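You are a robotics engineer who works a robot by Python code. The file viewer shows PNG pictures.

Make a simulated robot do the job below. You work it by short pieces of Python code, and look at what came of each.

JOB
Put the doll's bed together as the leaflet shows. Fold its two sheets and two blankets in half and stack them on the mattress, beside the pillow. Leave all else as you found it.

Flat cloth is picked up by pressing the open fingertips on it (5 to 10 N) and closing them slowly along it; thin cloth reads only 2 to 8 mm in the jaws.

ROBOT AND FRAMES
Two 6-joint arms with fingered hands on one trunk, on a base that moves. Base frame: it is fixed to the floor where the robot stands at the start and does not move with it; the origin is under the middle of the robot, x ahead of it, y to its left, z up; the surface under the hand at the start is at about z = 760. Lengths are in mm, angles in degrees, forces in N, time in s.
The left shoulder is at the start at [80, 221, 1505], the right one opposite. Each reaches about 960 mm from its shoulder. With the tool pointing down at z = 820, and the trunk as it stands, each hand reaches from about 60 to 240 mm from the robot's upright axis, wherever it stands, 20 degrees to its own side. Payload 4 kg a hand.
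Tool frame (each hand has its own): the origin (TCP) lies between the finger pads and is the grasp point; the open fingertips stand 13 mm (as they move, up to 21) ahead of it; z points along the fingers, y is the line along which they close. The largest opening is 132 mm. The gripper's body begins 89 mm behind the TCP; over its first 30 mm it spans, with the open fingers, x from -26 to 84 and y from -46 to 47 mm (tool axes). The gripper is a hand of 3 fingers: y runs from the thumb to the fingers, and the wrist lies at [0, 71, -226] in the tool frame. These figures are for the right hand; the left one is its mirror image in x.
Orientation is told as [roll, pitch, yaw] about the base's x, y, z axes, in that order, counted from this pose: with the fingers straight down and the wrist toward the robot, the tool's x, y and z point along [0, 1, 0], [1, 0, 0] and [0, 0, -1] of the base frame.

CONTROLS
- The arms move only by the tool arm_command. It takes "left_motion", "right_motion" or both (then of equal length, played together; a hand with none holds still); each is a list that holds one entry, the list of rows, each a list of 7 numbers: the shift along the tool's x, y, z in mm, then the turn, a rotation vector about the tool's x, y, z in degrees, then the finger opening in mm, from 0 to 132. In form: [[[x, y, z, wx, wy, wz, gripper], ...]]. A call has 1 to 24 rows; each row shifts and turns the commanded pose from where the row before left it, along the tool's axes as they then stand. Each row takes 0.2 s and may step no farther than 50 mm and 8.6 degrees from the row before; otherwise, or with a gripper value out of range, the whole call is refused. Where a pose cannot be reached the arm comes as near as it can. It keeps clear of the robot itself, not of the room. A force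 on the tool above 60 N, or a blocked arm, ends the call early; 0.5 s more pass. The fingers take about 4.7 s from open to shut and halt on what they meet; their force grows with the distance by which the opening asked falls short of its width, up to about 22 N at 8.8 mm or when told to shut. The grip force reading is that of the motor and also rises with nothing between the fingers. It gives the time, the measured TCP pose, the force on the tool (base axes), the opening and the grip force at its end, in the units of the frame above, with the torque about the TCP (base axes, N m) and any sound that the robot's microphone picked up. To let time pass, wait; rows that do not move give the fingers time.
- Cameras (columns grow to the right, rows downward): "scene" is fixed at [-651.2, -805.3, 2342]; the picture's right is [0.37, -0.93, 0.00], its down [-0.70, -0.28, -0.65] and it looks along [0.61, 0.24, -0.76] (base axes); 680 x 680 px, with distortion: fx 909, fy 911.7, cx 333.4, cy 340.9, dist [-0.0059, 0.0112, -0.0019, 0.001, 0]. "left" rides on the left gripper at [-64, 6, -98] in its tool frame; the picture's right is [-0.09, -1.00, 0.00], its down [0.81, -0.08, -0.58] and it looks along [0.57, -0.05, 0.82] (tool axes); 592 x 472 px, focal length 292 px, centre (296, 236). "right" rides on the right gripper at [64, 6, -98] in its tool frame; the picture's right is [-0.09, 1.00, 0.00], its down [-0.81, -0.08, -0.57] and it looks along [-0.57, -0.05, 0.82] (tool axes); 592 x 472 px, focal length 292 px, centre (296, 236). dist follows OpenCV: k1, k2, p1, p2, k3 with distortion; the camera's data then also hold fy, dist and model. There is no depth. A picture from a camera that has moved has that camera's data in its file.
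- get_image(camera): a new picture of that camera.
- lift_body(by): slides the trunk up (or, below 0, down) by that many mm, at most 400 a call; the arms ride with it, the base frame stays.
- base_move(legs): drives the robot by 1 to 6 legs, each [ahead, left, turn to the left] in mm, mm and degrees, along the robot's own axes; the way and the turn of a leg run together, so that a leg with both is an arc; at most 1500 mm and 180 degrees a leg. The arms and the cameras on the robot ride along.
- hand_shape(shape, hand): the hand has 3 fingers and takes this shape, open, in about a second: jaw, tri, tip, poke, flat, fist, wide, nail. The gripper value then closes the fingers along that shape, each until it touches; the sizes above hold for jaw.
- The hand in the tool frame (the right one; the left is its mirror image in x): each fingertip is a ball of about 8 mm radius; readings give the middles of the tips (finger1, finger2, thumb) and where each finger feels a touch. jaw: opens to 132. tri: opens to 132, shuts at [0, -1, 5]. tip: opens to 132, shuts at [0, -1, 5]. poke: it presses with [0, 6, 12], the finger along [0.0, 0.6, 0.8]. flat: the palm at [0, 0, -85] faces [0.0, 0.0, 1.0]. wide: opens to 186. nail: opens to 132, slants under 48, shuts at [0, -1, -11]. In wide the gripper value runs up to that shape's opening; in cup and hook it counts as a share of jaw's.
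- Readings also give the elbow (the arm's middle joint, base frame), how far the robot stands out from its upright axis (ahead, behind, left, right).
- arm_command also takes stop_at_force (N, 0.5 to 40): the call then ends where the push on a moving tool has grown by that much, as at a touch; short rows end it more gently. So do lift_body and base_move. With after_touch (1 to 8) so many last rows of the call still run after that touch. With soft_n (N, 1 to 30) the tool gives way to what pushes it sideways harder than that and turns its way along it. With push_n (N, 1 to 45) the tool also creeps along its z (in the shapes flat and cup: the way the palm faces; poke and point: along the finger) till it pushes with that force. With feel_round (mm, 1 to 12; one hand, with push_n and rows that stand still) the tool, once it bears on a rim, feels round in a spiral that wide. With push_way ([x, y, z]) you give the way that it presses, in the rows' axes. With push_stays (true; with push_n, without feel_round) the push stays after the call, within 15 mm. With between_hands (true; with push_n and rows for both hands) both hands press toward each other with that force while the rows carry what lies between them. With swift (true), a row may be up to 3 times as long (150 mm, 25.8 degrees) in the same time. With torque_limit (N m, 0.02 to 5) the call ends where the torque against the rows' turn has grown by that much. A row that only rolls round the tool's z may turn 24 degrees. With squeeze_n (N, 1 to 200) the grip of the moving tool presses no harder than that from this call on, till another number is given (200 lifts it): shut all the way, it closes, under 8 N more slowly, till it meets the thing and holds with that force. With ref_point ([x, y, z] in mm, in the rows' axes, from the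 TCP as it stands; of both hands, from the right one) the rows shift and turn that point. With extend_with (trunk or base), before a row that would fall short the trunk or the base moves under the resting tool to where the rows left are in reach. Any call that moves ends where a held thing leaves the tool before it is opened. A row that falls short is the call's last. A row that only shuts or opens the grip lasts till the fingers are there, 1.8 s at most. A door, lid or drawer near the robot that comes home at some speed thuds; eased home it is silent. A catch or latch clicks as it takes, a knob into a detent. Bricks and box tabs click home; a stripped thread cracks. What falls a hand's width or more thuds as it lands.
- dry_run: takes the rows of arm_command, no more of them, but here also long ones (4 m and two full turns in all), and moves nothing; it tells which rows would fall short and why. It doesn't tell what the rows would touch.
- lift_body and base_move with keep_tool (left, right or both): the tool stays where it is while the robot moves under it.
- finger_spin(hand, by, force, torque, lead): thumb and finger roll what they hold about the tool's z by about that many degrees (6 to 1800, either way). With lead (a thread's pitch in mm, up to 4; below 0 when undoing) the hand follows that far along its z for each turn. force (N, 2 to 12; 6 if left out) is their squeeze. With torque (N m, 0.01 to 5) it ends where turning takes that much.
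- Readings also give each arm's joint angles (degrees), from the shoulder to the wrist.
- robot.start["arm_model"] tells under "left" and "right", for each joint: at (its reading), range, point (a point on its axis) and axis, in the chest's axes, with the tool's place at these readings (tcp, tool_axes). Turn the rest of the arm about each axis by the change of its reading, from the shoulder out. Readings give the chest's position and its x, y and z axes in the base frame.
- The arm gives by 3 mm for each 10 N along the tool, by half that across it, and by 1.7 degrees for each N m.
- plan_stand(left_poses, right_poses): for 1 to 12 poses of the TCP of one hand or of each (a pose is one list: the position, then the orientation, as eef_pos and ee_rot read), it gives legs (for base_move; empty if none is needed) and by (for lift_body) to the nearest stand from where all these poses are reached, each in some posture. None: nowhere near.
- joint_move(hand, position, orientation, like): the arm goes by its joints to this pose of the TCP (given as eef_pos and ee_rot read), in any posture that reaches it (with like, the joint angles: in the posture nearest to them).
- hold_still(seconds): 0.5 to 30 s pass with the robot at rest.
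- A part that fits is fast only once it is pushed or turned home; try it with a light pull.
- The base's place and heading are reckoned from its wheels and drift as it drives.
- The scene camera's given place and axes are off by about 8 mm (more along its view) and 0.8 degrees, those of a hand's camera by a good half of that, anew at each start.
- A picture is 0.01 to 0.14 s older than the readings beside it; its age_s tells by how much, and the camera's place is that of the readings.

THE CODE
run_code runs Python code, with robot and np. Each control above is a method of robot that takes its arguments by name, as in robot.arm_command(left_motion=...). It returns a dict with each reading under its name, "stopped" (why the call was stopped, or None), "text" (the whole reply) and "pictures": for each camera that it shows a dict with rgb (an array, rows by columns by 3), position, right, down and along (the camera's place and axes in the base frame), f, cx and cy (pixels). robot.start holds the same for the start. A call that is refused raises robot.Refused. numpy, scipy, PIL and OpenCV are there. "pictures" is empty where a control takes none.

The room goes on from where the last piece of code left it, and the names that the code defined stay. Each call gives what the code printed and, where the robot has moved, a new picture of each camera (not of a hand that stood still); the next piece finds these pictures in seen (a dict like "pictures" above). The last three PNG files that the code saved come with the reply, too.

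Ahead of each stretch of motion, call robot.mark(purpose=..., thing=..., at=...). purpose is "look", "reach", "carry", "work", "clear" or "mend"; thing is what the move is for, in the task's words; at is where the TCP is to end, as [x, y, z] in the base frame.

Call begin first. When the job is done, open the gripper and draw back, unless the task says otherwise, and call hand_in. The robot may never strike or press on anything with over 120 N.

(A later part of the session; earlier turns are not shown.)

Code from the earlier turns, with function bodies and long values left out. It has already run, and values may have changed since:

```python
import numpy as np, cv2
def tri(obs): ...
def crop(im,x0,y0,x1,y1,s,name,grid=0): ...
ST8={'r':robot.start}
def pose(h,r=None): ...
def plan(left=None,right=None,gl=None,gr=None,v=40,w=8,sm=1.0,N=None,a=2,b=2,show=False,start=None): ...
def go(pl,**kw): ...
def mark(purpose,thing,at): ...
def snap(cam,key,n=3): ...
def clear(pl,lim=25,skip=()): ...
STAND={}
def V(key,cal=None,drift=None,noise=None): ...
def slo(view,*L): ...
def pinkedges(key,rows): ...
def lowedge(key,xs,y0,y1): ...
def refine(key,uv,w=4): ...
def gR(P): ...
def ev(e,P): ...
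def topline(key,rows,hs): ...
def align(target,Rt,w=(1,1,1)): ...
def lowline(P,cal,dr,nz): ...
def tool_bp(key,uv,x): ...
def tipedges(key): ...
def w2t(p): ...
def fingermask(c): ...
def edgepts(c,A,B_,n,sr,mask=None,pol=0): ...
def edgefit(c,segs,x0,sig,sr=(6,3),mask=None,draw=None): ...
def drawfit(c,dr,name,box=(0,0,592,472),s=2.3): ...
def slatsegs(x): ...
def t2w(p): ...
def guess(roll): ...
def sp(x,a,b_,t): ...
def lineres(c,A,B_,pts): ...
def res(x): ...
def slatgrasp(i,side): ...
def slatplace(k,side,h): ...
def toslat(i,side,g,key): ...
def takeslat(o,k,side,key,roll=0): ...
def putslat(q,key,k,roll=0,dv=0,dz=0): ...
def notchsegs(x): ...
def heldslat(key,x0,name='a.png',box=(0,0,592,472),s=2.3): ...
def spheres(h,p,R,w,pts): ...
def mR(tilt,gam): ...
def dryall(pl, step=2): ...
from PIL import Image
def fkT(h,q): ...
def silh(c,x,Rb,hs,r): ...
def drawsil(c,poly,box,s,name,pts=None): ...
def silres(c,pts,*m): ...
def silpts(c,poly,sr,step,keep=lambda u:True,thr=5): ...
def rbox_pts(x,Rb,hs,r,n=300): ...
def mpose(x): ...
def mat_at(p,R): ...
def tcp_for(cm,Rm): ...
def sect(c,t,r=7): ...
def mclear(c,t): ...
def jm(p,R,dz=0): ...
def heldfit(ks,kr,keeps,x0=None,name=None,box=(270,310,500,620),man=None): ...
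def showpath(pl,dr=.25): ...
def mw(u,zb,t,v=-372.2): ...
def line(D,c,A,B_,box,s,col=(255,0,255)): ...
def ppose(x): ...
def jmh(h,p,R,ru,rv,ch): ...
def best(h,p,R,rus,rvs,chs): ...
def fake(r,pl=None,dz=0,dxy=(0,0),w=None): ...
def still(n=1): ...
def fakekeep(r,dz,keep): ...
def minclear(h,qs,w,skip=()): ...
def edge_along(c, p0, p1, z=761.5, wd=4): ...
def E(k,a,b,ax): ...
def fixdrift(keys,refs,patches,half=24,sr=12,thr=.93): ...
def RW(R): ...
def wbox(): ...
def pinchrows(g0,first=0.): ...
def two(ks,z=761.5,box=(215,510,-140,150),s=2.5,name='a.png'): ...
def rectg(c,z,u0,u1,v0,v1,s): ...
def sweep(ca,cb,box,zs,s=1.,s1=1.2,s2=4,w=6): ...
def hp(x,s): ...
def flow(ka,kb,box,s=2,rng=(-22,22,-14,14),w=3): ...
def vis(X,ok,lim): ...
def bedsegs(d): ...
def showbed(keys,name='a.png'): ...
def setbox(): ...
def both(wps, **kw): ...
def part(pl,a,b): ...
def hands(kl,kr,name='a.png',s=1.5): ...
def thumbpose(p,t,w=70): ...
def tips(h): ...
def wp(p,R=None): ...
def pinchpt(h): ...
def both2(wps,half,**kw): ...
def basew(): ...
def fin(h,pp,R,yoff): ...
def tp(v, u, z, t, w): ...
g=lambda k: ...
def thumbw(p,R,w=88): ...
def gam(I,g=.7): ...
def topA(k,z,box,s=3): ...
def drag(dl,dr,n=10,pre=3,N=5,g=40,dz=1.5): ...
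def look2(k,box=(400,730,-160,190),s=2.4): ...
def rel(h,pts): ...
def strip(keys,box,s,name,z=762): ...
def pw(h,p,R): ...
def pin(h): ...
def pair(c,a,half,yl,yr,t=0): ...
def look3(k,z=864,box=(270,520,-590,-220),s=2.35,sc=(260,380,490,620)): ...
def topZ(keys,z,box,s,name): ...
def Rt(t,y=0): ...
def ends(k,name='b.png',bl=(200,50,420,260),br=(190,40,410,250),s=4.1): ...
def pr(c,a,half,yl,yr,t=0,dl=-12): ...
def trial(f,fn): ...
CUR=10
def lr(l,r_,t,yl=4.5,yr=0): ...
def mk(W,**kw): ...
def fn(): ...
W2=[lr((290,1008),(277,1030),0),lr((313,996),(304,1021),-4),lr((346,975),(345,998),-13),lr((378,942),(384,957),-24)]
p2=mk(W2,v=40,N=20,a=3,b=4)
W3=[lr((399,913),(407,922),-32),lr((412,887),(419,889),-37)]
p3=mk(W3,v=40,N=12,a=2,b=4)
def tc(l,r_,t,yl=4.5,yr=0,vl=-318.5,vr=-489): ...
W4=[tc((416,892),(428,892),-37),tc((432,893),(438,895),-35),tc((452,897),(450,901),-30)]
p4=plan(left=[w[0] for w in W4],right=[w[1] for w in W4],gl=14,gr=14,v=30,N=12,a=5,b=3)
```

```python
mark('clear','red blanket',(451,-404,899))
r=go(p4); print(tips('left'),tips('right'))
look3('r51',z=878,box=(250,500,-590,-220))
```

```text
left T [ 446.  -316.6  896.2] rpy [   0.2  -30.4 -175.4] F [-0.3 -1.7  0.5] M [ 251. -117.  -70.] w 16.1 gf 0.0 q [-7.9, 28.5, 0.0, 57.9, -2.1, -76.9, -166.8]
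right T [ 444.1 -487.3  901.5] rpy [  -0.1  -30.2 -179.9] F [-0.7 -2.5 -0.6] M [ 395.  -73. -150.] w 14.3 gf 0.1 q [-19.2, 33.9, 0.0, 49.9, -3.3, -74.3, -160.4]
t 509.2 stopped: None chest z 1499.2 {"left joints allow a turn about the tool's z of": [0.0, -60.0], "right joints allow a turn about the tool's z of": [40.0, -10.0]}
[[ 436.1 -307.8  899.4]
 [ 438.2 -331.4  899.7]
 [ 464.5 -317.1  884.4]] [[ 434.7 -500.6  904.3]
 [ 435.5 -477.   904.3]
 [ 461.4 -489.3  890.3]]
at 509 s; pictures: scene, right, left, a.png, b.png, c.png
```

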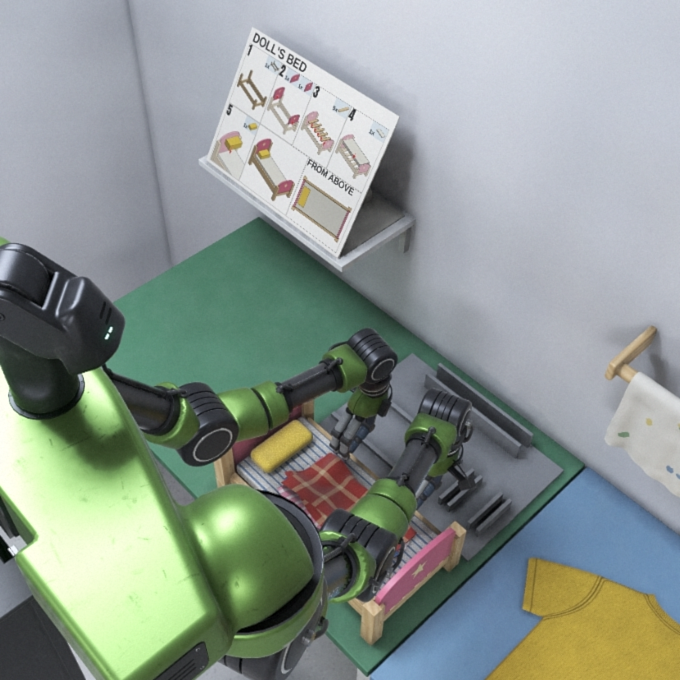

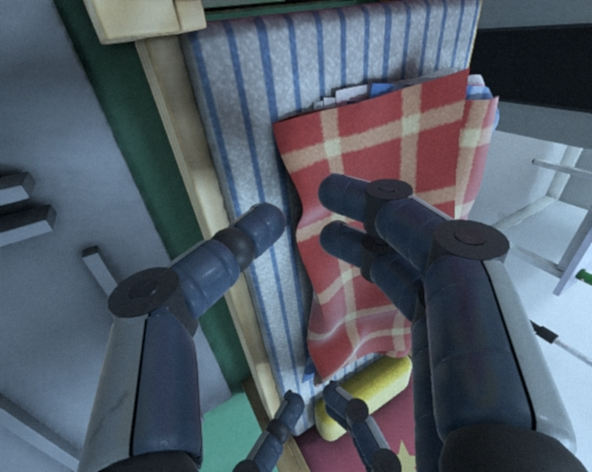

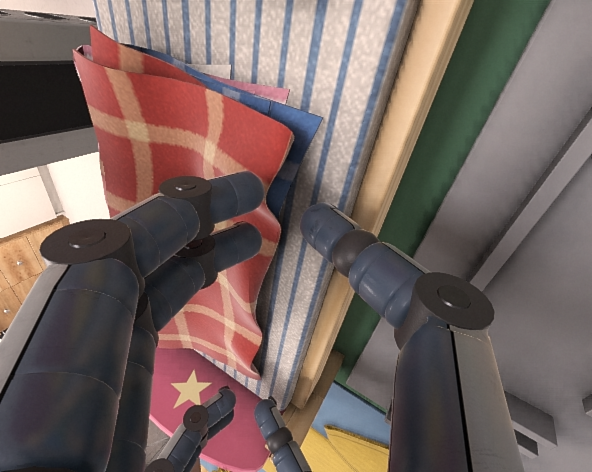

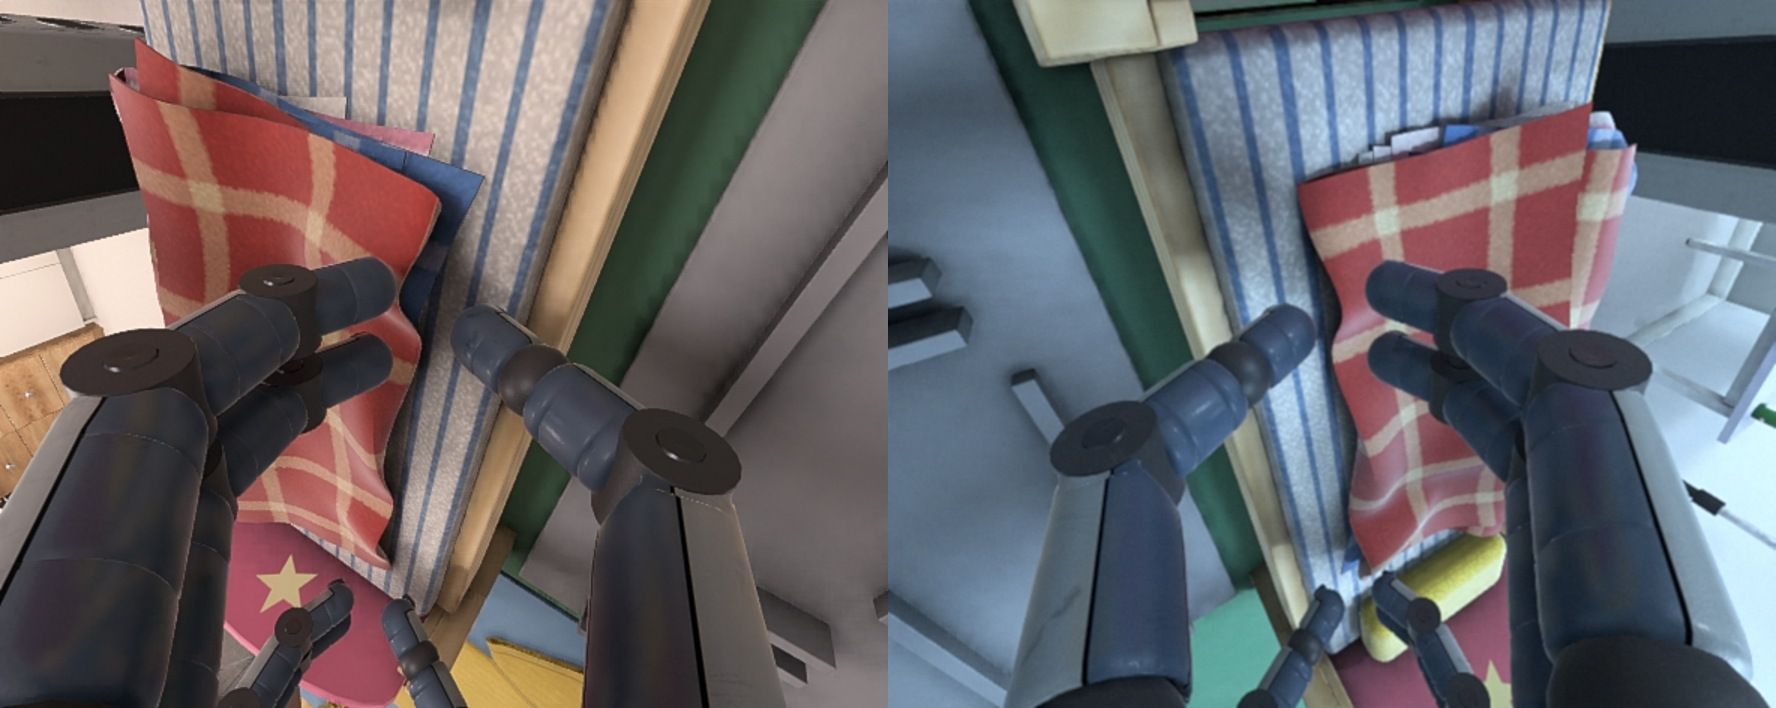

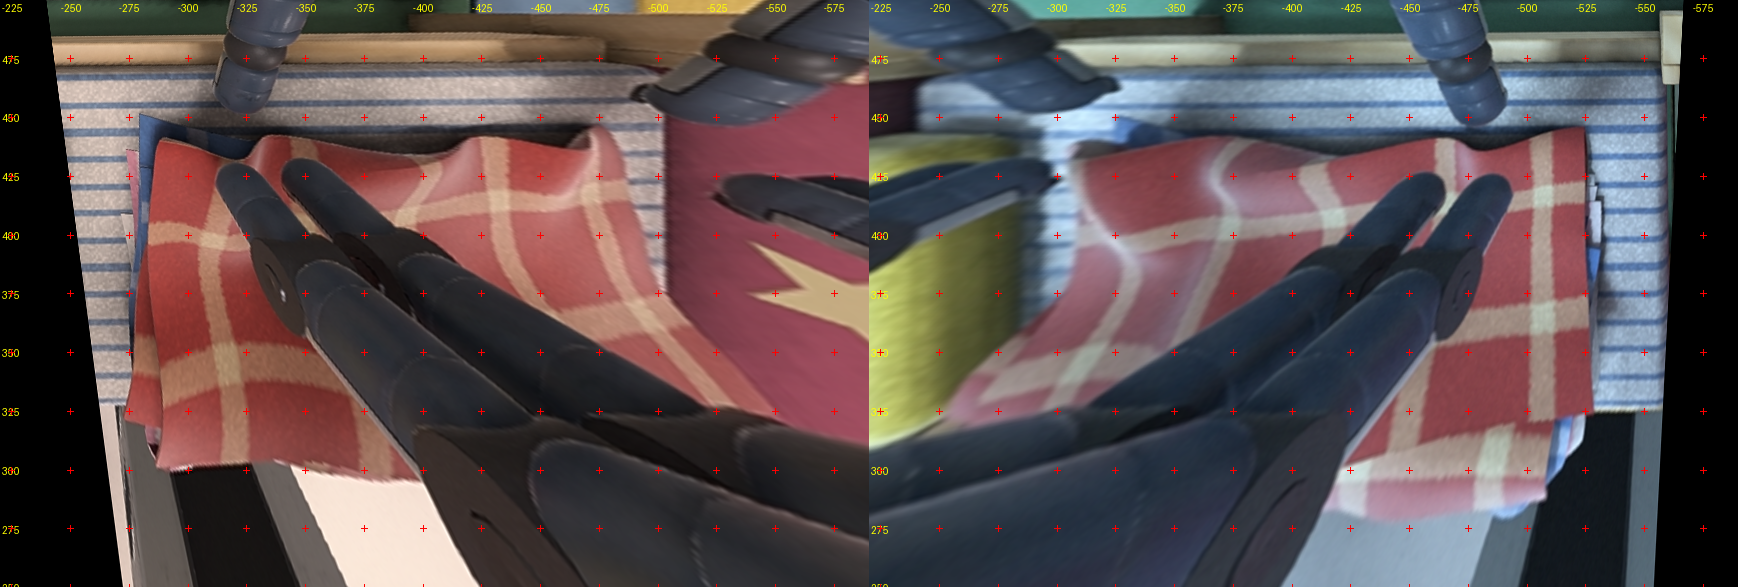

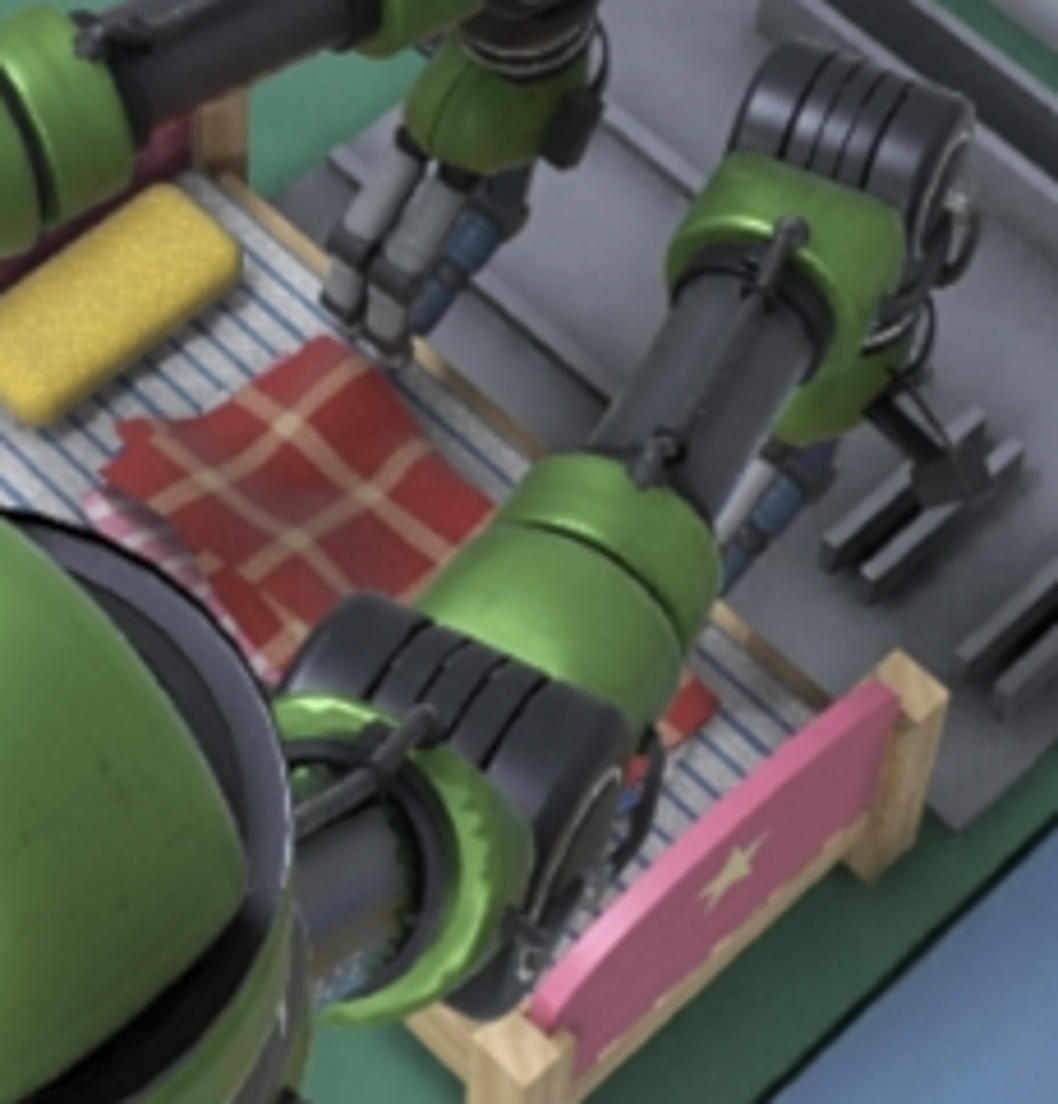

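```python
W5=[tc((452,935),(450,938),-22,vl=-316,vr=-490),tc((425,1000),(425,1000),-8,vl=-308,vr=-496),tc((385,1045),(385,1045),0,vl=-300,vr=-503)]
p5=plan(left=[w[0] for w in W5],right=[w[1] for w in W5],gl=80,gr=80,v=65,N=16,a=3,b=4)
# open gradually on the way up
for h in p5:
    for i,row in enumerate(p5[h]['rows']): row[6]=float(min(80,16+5*max(0,i-1)))
clear(p5,30)
mark('clear','red blanket',(385,-402,1045))
if dryall(p5):
    r=go(p5)
look3('r52',z=878,box=(250,500,-590,-220))
```

```text
left N 16 step 15.9 2.4 ikerr 0.3 margins [ 96.  68.  28. 154.  33.   5.] dq 5.0 qend [ -11.    2.  119.  -10.  -82. -167.]
right N 16 step 15.5 2.4 ikerr 0.2 margins [ 81.  73.  34. 148.  32.  12.] dq 6.0 qend [ -26.    7.  113.  -16.  -83. -158.]
left clearance {'mattress': (22, 'finger', 0)}
right clearance {'mattress': (27, 'finger', 0)}
arm to arm (60, 'wrist', 'wrist', 0)
['every row is in reach']
left T [ 378.8 -299.  1045.8] rpy [   0.1    0.  -175.6] F [ 1.2 -0.8 -0.3] M [133. 192.  20.] w 79.0 gf 0.0 q [-11.0, 2.1, 0.0, 119.4, -10.1, -82.6, -166.5]
right T [ 378.6 -501.7 1045. ] rpy [  -0.1    0.  -180. ] F [-0.2  0.1 -0.8] M [-29. -57. -20.] w 80.1 gf 0.0 q [-26.1, 6.9, 0.0, 113.4, -16.4, -83.4, -157.7]
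t 512.9 stopped: None chest z 1499.2 {"left joints allow a turn about the tool's z of": [0.0, -70.0], "right joints allow a turn about the tool's z of": [60.0, -10.0]}
at 513 s; pictures: scene, right, left, a.png, b.png, c.png
```

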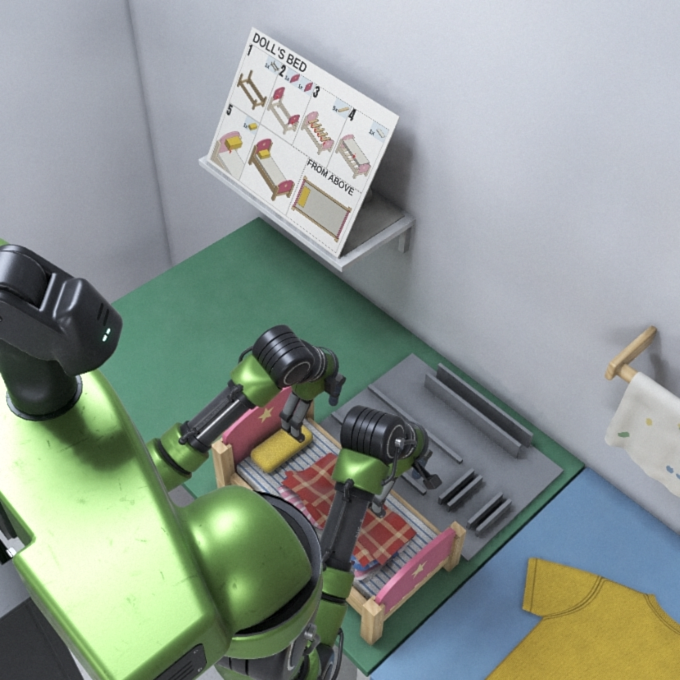

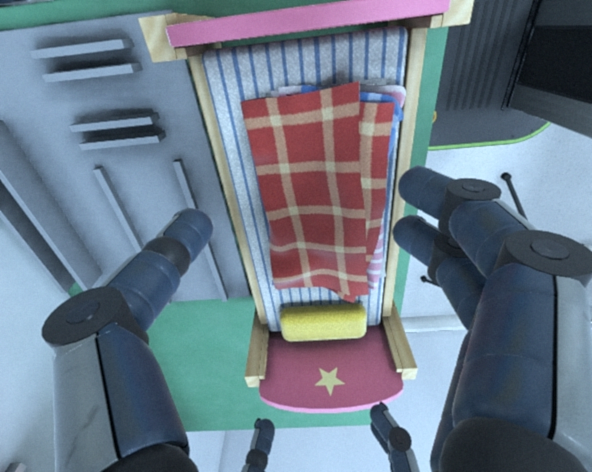

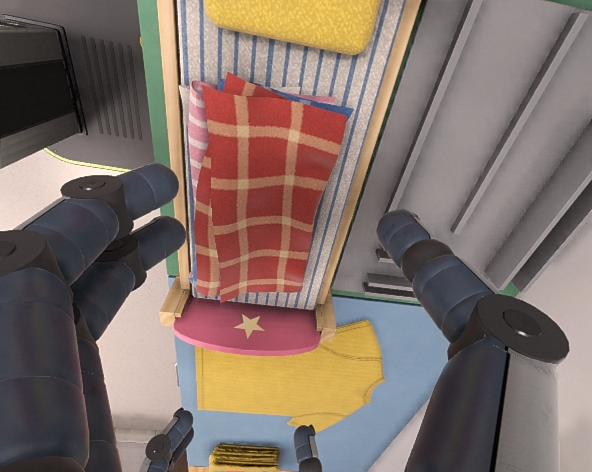

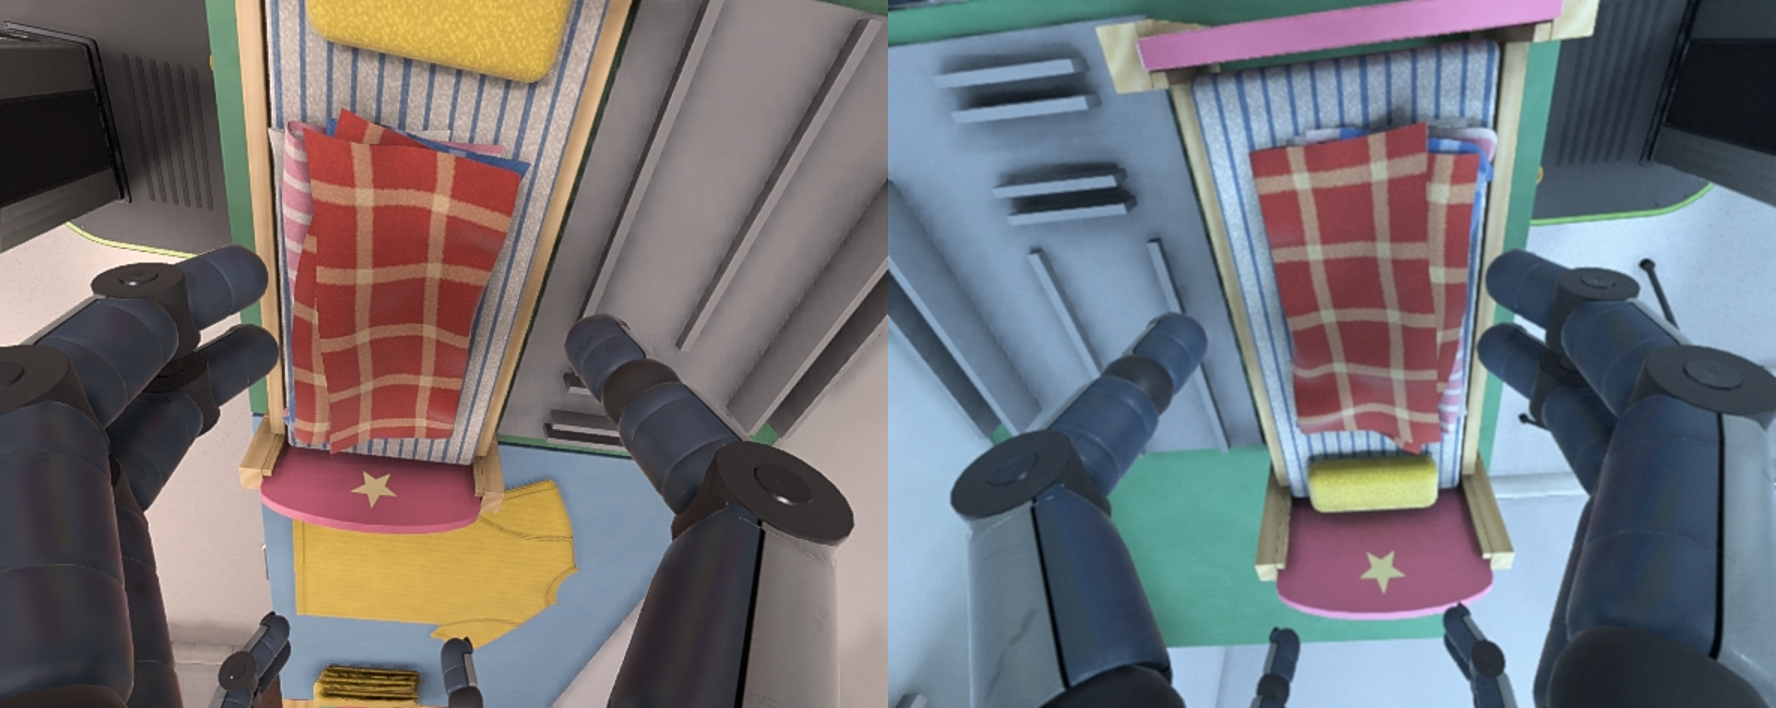

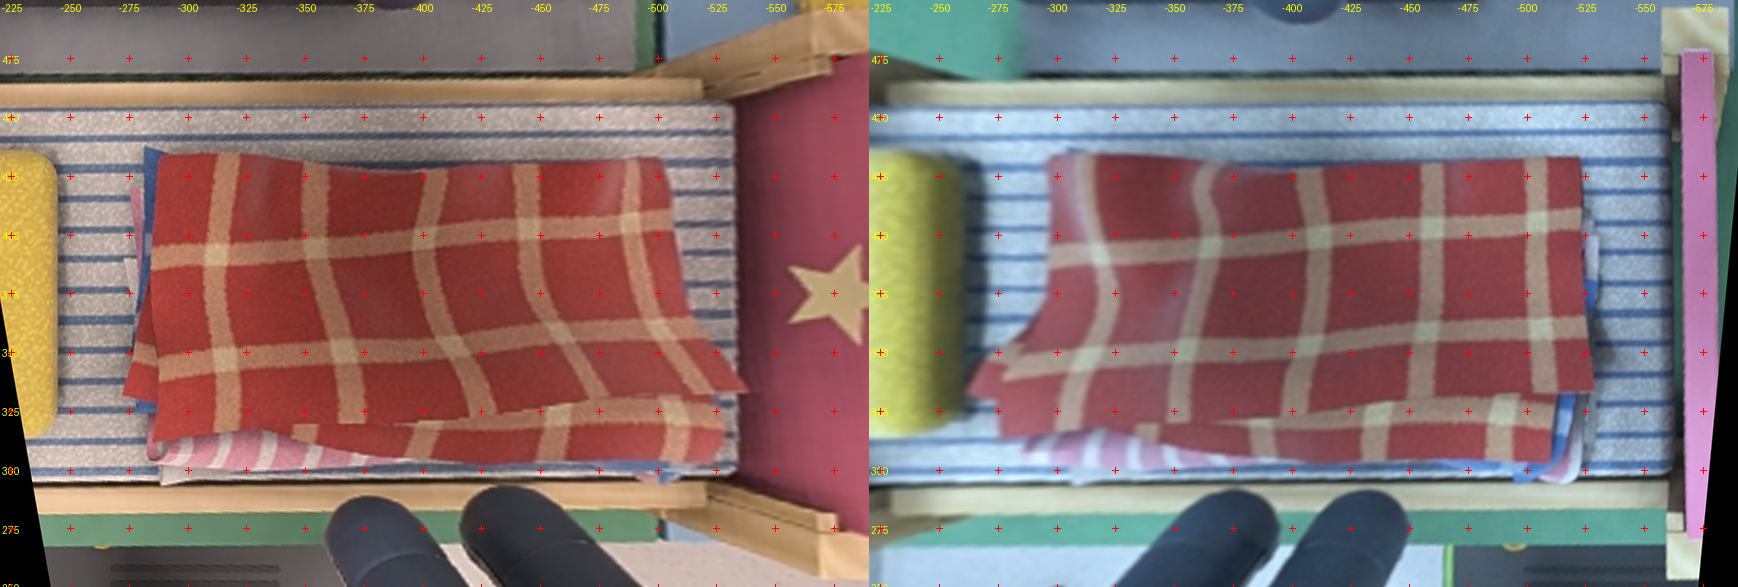

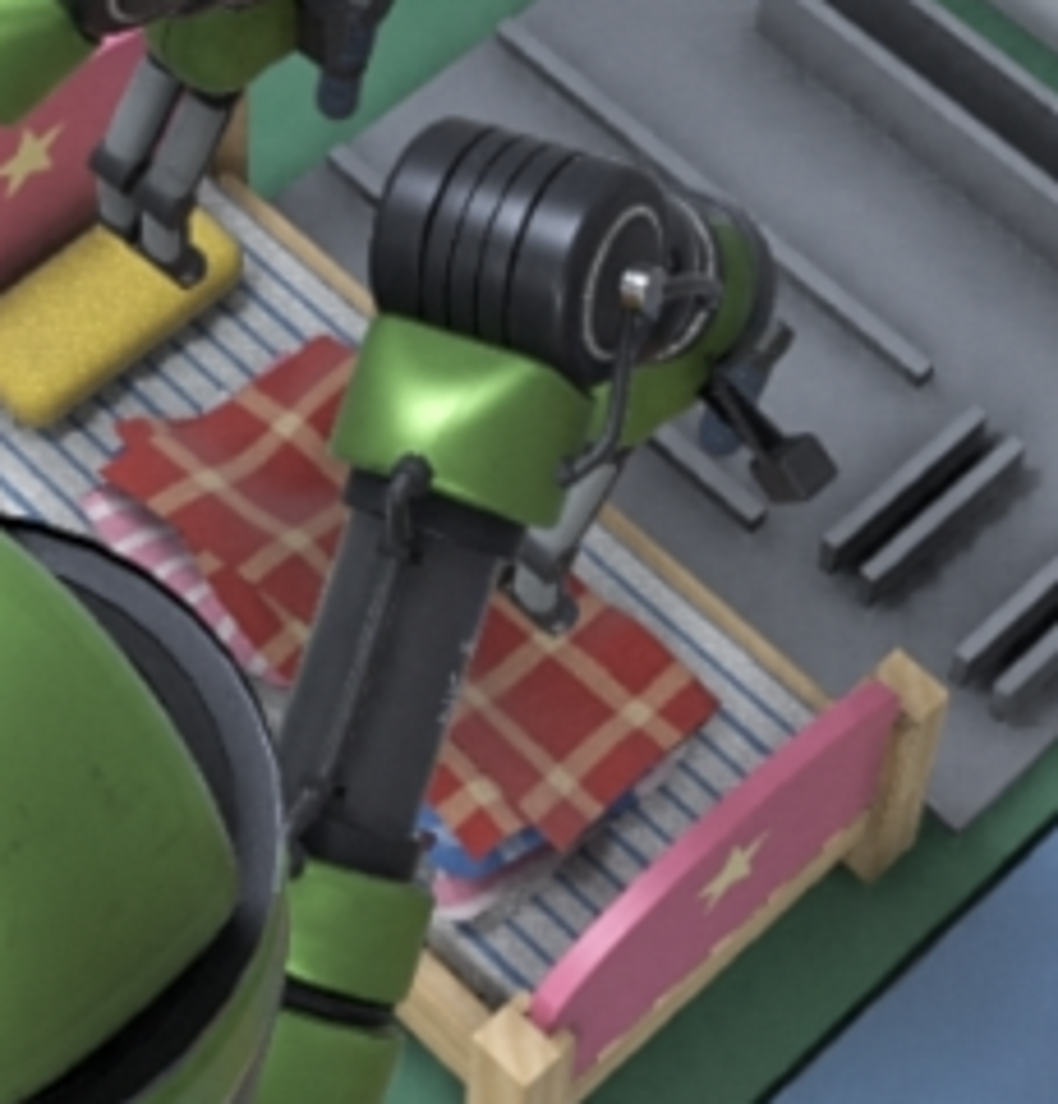

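```python
for cam in ('left','right','scene'):
    snap(cam,'r53'+cam[0],6); STAND['r53'+cam[0]]=CUR
L=V('r53l'); Rr=V('r53r'); S=V('r53s')
a=crop(L['rgb'],170,60,370,320,4.3,None,grid=10); b=crop(Rr['rgb'],225,65,425,325,4.3,None,grid=10)
I=Image.new('RGB',(a.width+b.width,a.height)); I.paste(a,(0,0)); I.paste(b,(a.width,0)); gam(I,.8).save('a.png')
gam(crop(S['rgb'],340,510,425,590,12,None,grid=5),.8).save('c.png')
```

```text
at 513 s; pictures: a.png, c.png
```

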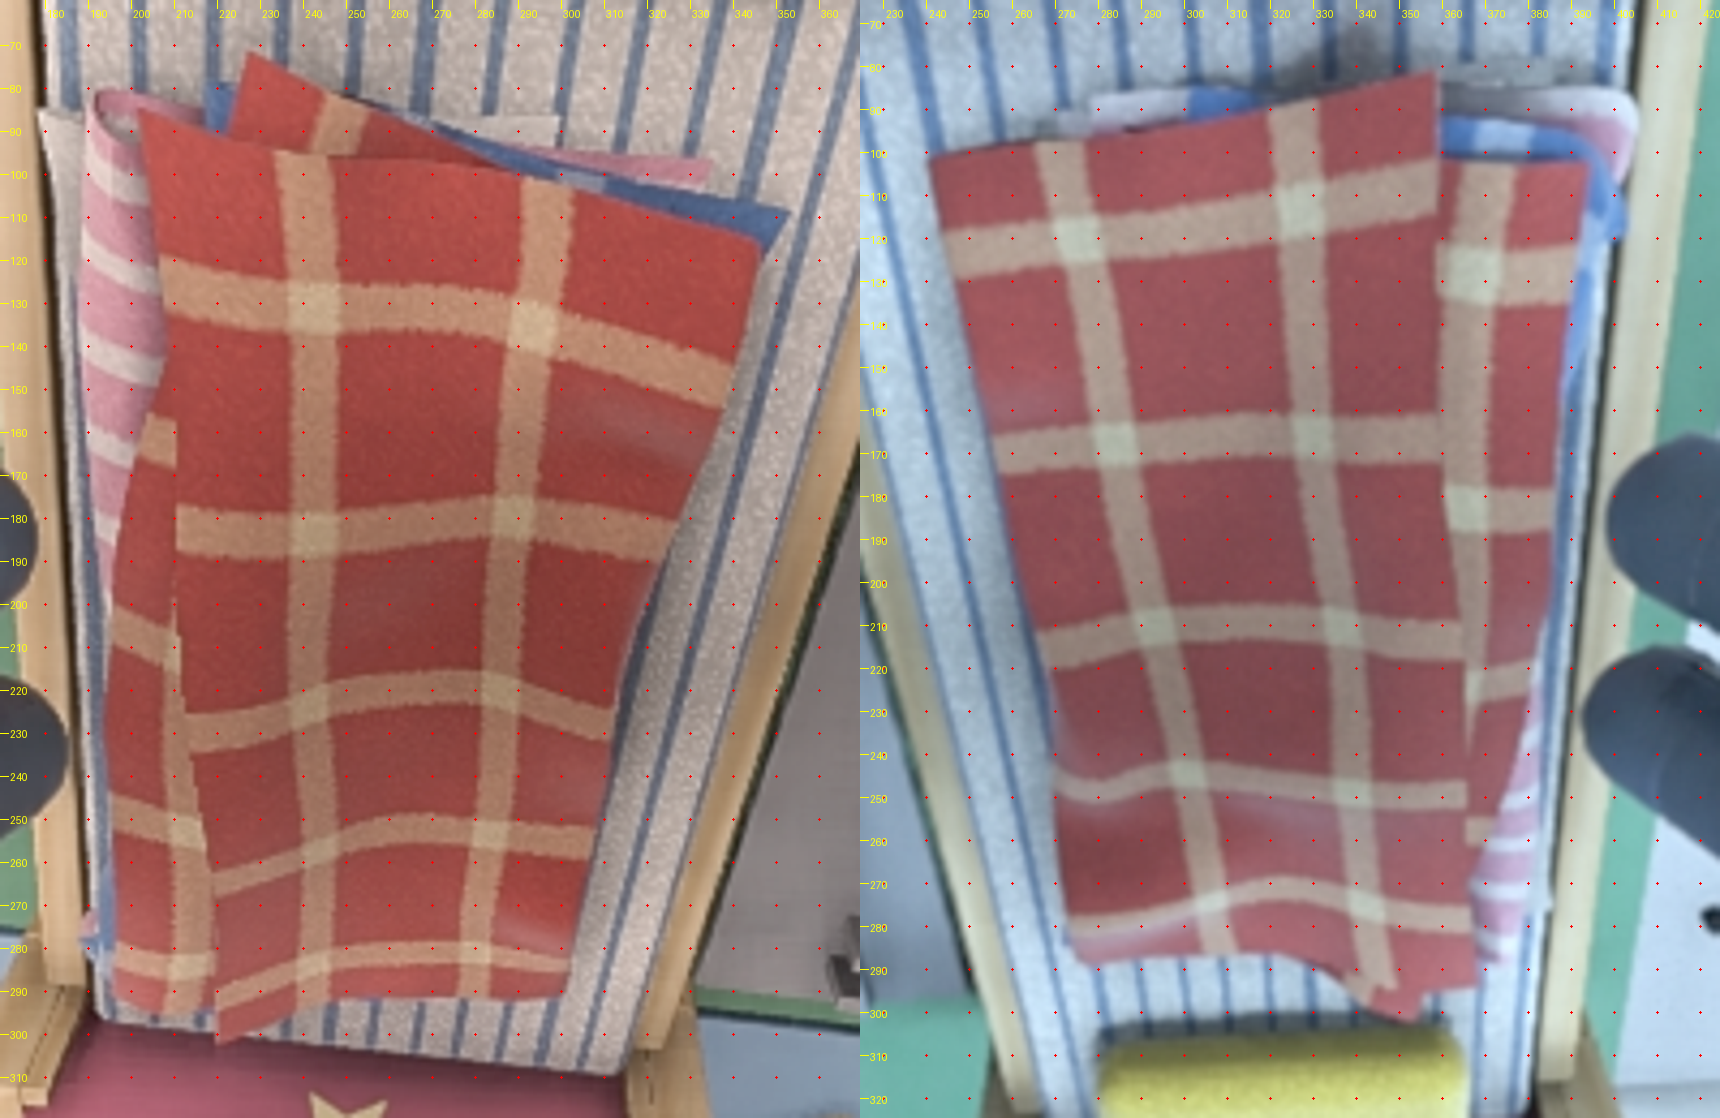

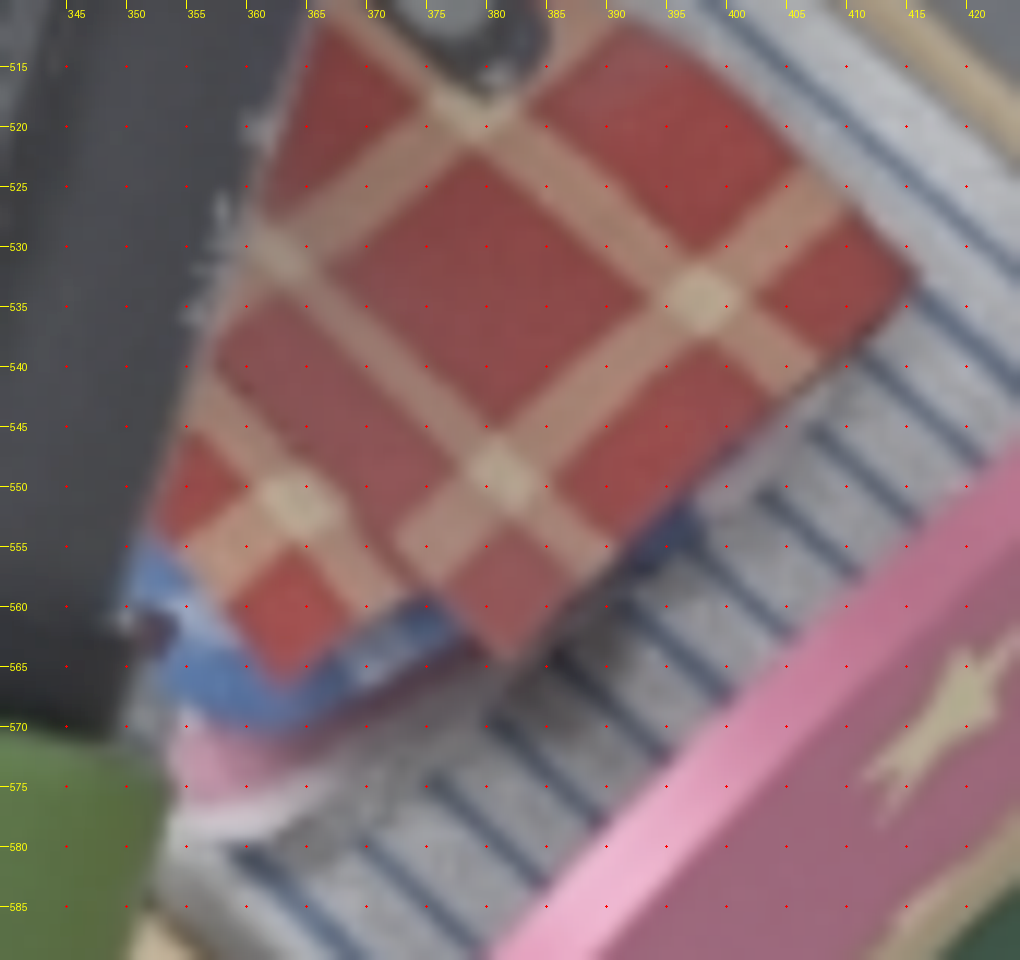

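```python
P={'topR':((219.5,302.5),(358.5,81)),'botR':((196,294.5),(393,102)),'foldR':((301,291),(241,101)),'topL':((201.5,84.5),(367.5,294)),'botL':((227,71.5),(354,302.5)),'foldL':((346,116),(275,288)),
'a5':((241,284),(326.5,113)),'b5':((278,281.5),(274.5,120)),'a4':((242,257),(329.5,166)),'b4':((281.5,254),(284,168)),'a3':((241.5,224),(337,211)),'b3':((285,220),(292.5,211)),
'a2':((242,184),(339.5,249)),'b2':((289,180),(301,244.5)),'a1':((242,131.5),(342,276)),'b1':((293,135),(306,274)),'bot5':((211.5,284),(367.5,129)),'bot4':((210,253),(365.5,183)),
'e5':((219.5,291),(359,107.5)),'e4':((218.5,265),(360,166.5))}
Q={}
for k,(l,r_) in P.items():
    X,res=tri([(L,l),(Rr,r_)]); Q[k]=X; print(k,X.round(0),np.abs(res).max())
print('mismatch R',(Q['topR']-Q['botR']).round(0),np.linalg.norm(Q['topR']-Q['botR']).round(1),'L',(Q['topL']-Q['botL']).round(0),np.linalg.norm(Q['topL']-Q['botL']).round(1))
print(tri([(S,(381.8,565)),(Rr,P['topR'][1])]),tri([(S,(363,567.5)),(Rr,P['botR'][1])]))
```

```text
topR [ 335. -530.  886.] 0.5
botR [ 308. -513.  892.] 0.6
foldR [ 437. -519.  859.] 0.7
topL [ 315. -284.  885.] 1.5
botL [ 333. -271.  887.] 0.1
foldL [ 435. -290.  870.] 0.5
a5 [ 359. -505.  874.] 1.4
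b5 [ 406. -502.  865.] 2.0
a4 [ 358. -458.  878.] 1.5
b4 [ 403. -455.  867.] 1.3
a3 [ 353. -410.  883.] 0.0
b3 [ 399. -406.  869.] 1.0
a2 [ 351. -362.  887.] 0.2
b2 [ 395. -359.  869.] 0.0
a1 [ 347. -315.  882.] 0.6
b1 [ 392. -313.  872.] 0.6
bot5 [ 326. -493.  891.] 1.3
bot4 [ 325. -444.  894.] 2.0
e5 [ 334. -510.  885.] 0.2
e4 [ 333. -461.  893.] 0.0
mismatch R [ 27. -17.  -6.] 32.4 L [-18. -13.  -1.] 22.3
(array([ 334.2, -529.7,  880. ]), [[-0.4, -0.3], [-0.3, -1.1]]) (array([ 305.5, -511.7,  882.8]), [[-0.3, -0.3], [-0.1, -0.9]])
at 513 s; pictures: none, as the robot has not moved
```

```python
W6=[tp(-503,385,960,-4,80),tp(-502,362,900,-6,80),tp(-501,352,880,-6,80)]
p6=plan(right=W6,gr=80,v=60,N=18,a=3,b=7); clear(p6,45)
def thumbpath(pl,h='right'):
    t=np.array(ST8['r'][h+'_fingertips'])[2]; return [t2w(p+R@t).round(1).tolist() for p,R in pl[h]['ps']]
print(ST8['r']['right_fingertips']); print(thumbpath(p6))
W7=[tp(-498,345,882.5,-6,80),tp(-495,338,885.5,-6,80)]
def fn():
    p=plan(right=W7,gr=80,v=15,N=6); clear(p,45); print(thumbpath(p))
trial(fake(ST8['r'],p6),fn)
```

```text
right N 18 step 13.5 0.6 ikerr 0.2 margins [ 77.  61.  34. 146.  32.  14.] dq 1.0 qend [ -30.   -5.  101.  -18.  -67. -147.]
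right clearance {'postFN': (40, 'finger', 16), 'mattress': (16, 'finger', 17)}
arm to arm (82, 'wrist', 'wrist', 0)
[[12.4, 47.8, 5.1], [-12.2, 48.6, 4.8], [-0.1, -49.4, 3.6]]
[[432.9, -503.1, 1039.4], [429.3, -503.1, 1033.4], [423.3, -503.1, 1023.4], [416.2, -503.0, 1011.4], [409.1, -503.0, 999.3], [402.2, -502.9, 987.2], [395.6, -502.8, 975.0], [389.2, -502.7, 962.6], [383.1, -502.6, 950.1], [377.3, -502.4, 937.6], [371.7, -502.1, 924.9], [366.6, -501.9, 913.2], [362.3, -501.6, 903.3], [358.8, -501.3, 895.2], [356.0, -501.2, 888.9], [354.1, -501.0, 884.4], [352.9, -500.9, 881.7], [352.5, -500.9, 880.9]]
right N 6 step 4.0 0.0 ikerr 0.0 margins [ 75.  60.  44. 145.  47.  25.] dq 1.0 qend [ -32.   -6.  103.  -19.  -68. -146.]
right clearance {'postFN': (41, 'finger', 0), 'mattress': (16, 'finger', 0)}
arm to arm (117, 'forearm', 'wrist', 5)
[[351.6, -500.5, 881.2], [349.0, -499.4, 882.1], [345.4, -497.9, 883.5], [342.0, -496.4, 884.9], [339.4, -495.3, 886.0], [338.5, -494.9, 886.4]]
at 513 s; pictures: none, as the robot has not moved
```

```python
mark('reach','red blanket',t2w(p6['right']['ps'][-1][0]))
r=go(p6); print(tips('right'))
for cam in ('left','right'):
    snap(cam,'r54'+cam[0],3); STAND['r54'+cam[0]]=CUR
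p7=plan(right=W7,gr=80,v=15,N=6)
mark('work','red blanket',t2w(p7['right']['ps'][-1][0]))
r=go(p7); print(tips('right'))
for cam in ('left','right','scene'):
    snap(cam,'r55'+cam[0],3); STAND['r55'+cam[0]]=CUR
hands('r54r','r55r','a.png'); strip(['r53r','r54r','r55r'],(280,450,-550,-420),4.4,'b.png',z=882); strip(['r53l','r55l'],(280,450,-550,-260),3,'c.png',z=882)
```

```text
right T [ 298.  -499.9  889.6] rpy [   0.3   -5.8 -180. ] F [-0.  -0.4 -0.5] M [ 88. -48.  10.] w 80.1 gf 0.0 q [-30.6, -5.0, 0.0, 101.3, -18.2, -67.0, -146.9]
t 516.9 stopped: None chest z 1499.2 {"right joints allow a turn about the tool's z of": [80.0, -20.0]}
[[ 256.  -513.8  889.4]
 [ 255.3 -489.2  889.7]
 [ 352.9 -501.3  881. ]]
right N 6 step 4.2 0.1 ikerr 0.0 margins [ 75.  60.  44. 145.  47.  25.] dq 1.0 qend [ -32.   -6.  103.  -19.  -68. -146.]
right T [ 283.5 -493.6  895.4] rpy [  -0.1   -6.2 -180. ] F [ 0.  -1.3 -0.6] M [205. -17. -10.] w 80.3 gf 0.1 q [-32.4, -6.3, 0.0, 103.6, -18.5, -68.7, -145.4]
t 518.4 stopped: None chest z 1499.2 {"right joints allow a turn about the tool's z of": [80.0, -20.0]}
[[ 241.5 -507.5  895.5]
 [ 240.8 -482.9  895.9]
 [ 338.3 -495.   886.5]]
at 518 s; pictures: scene, right, a.png, b.png, c.png
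```

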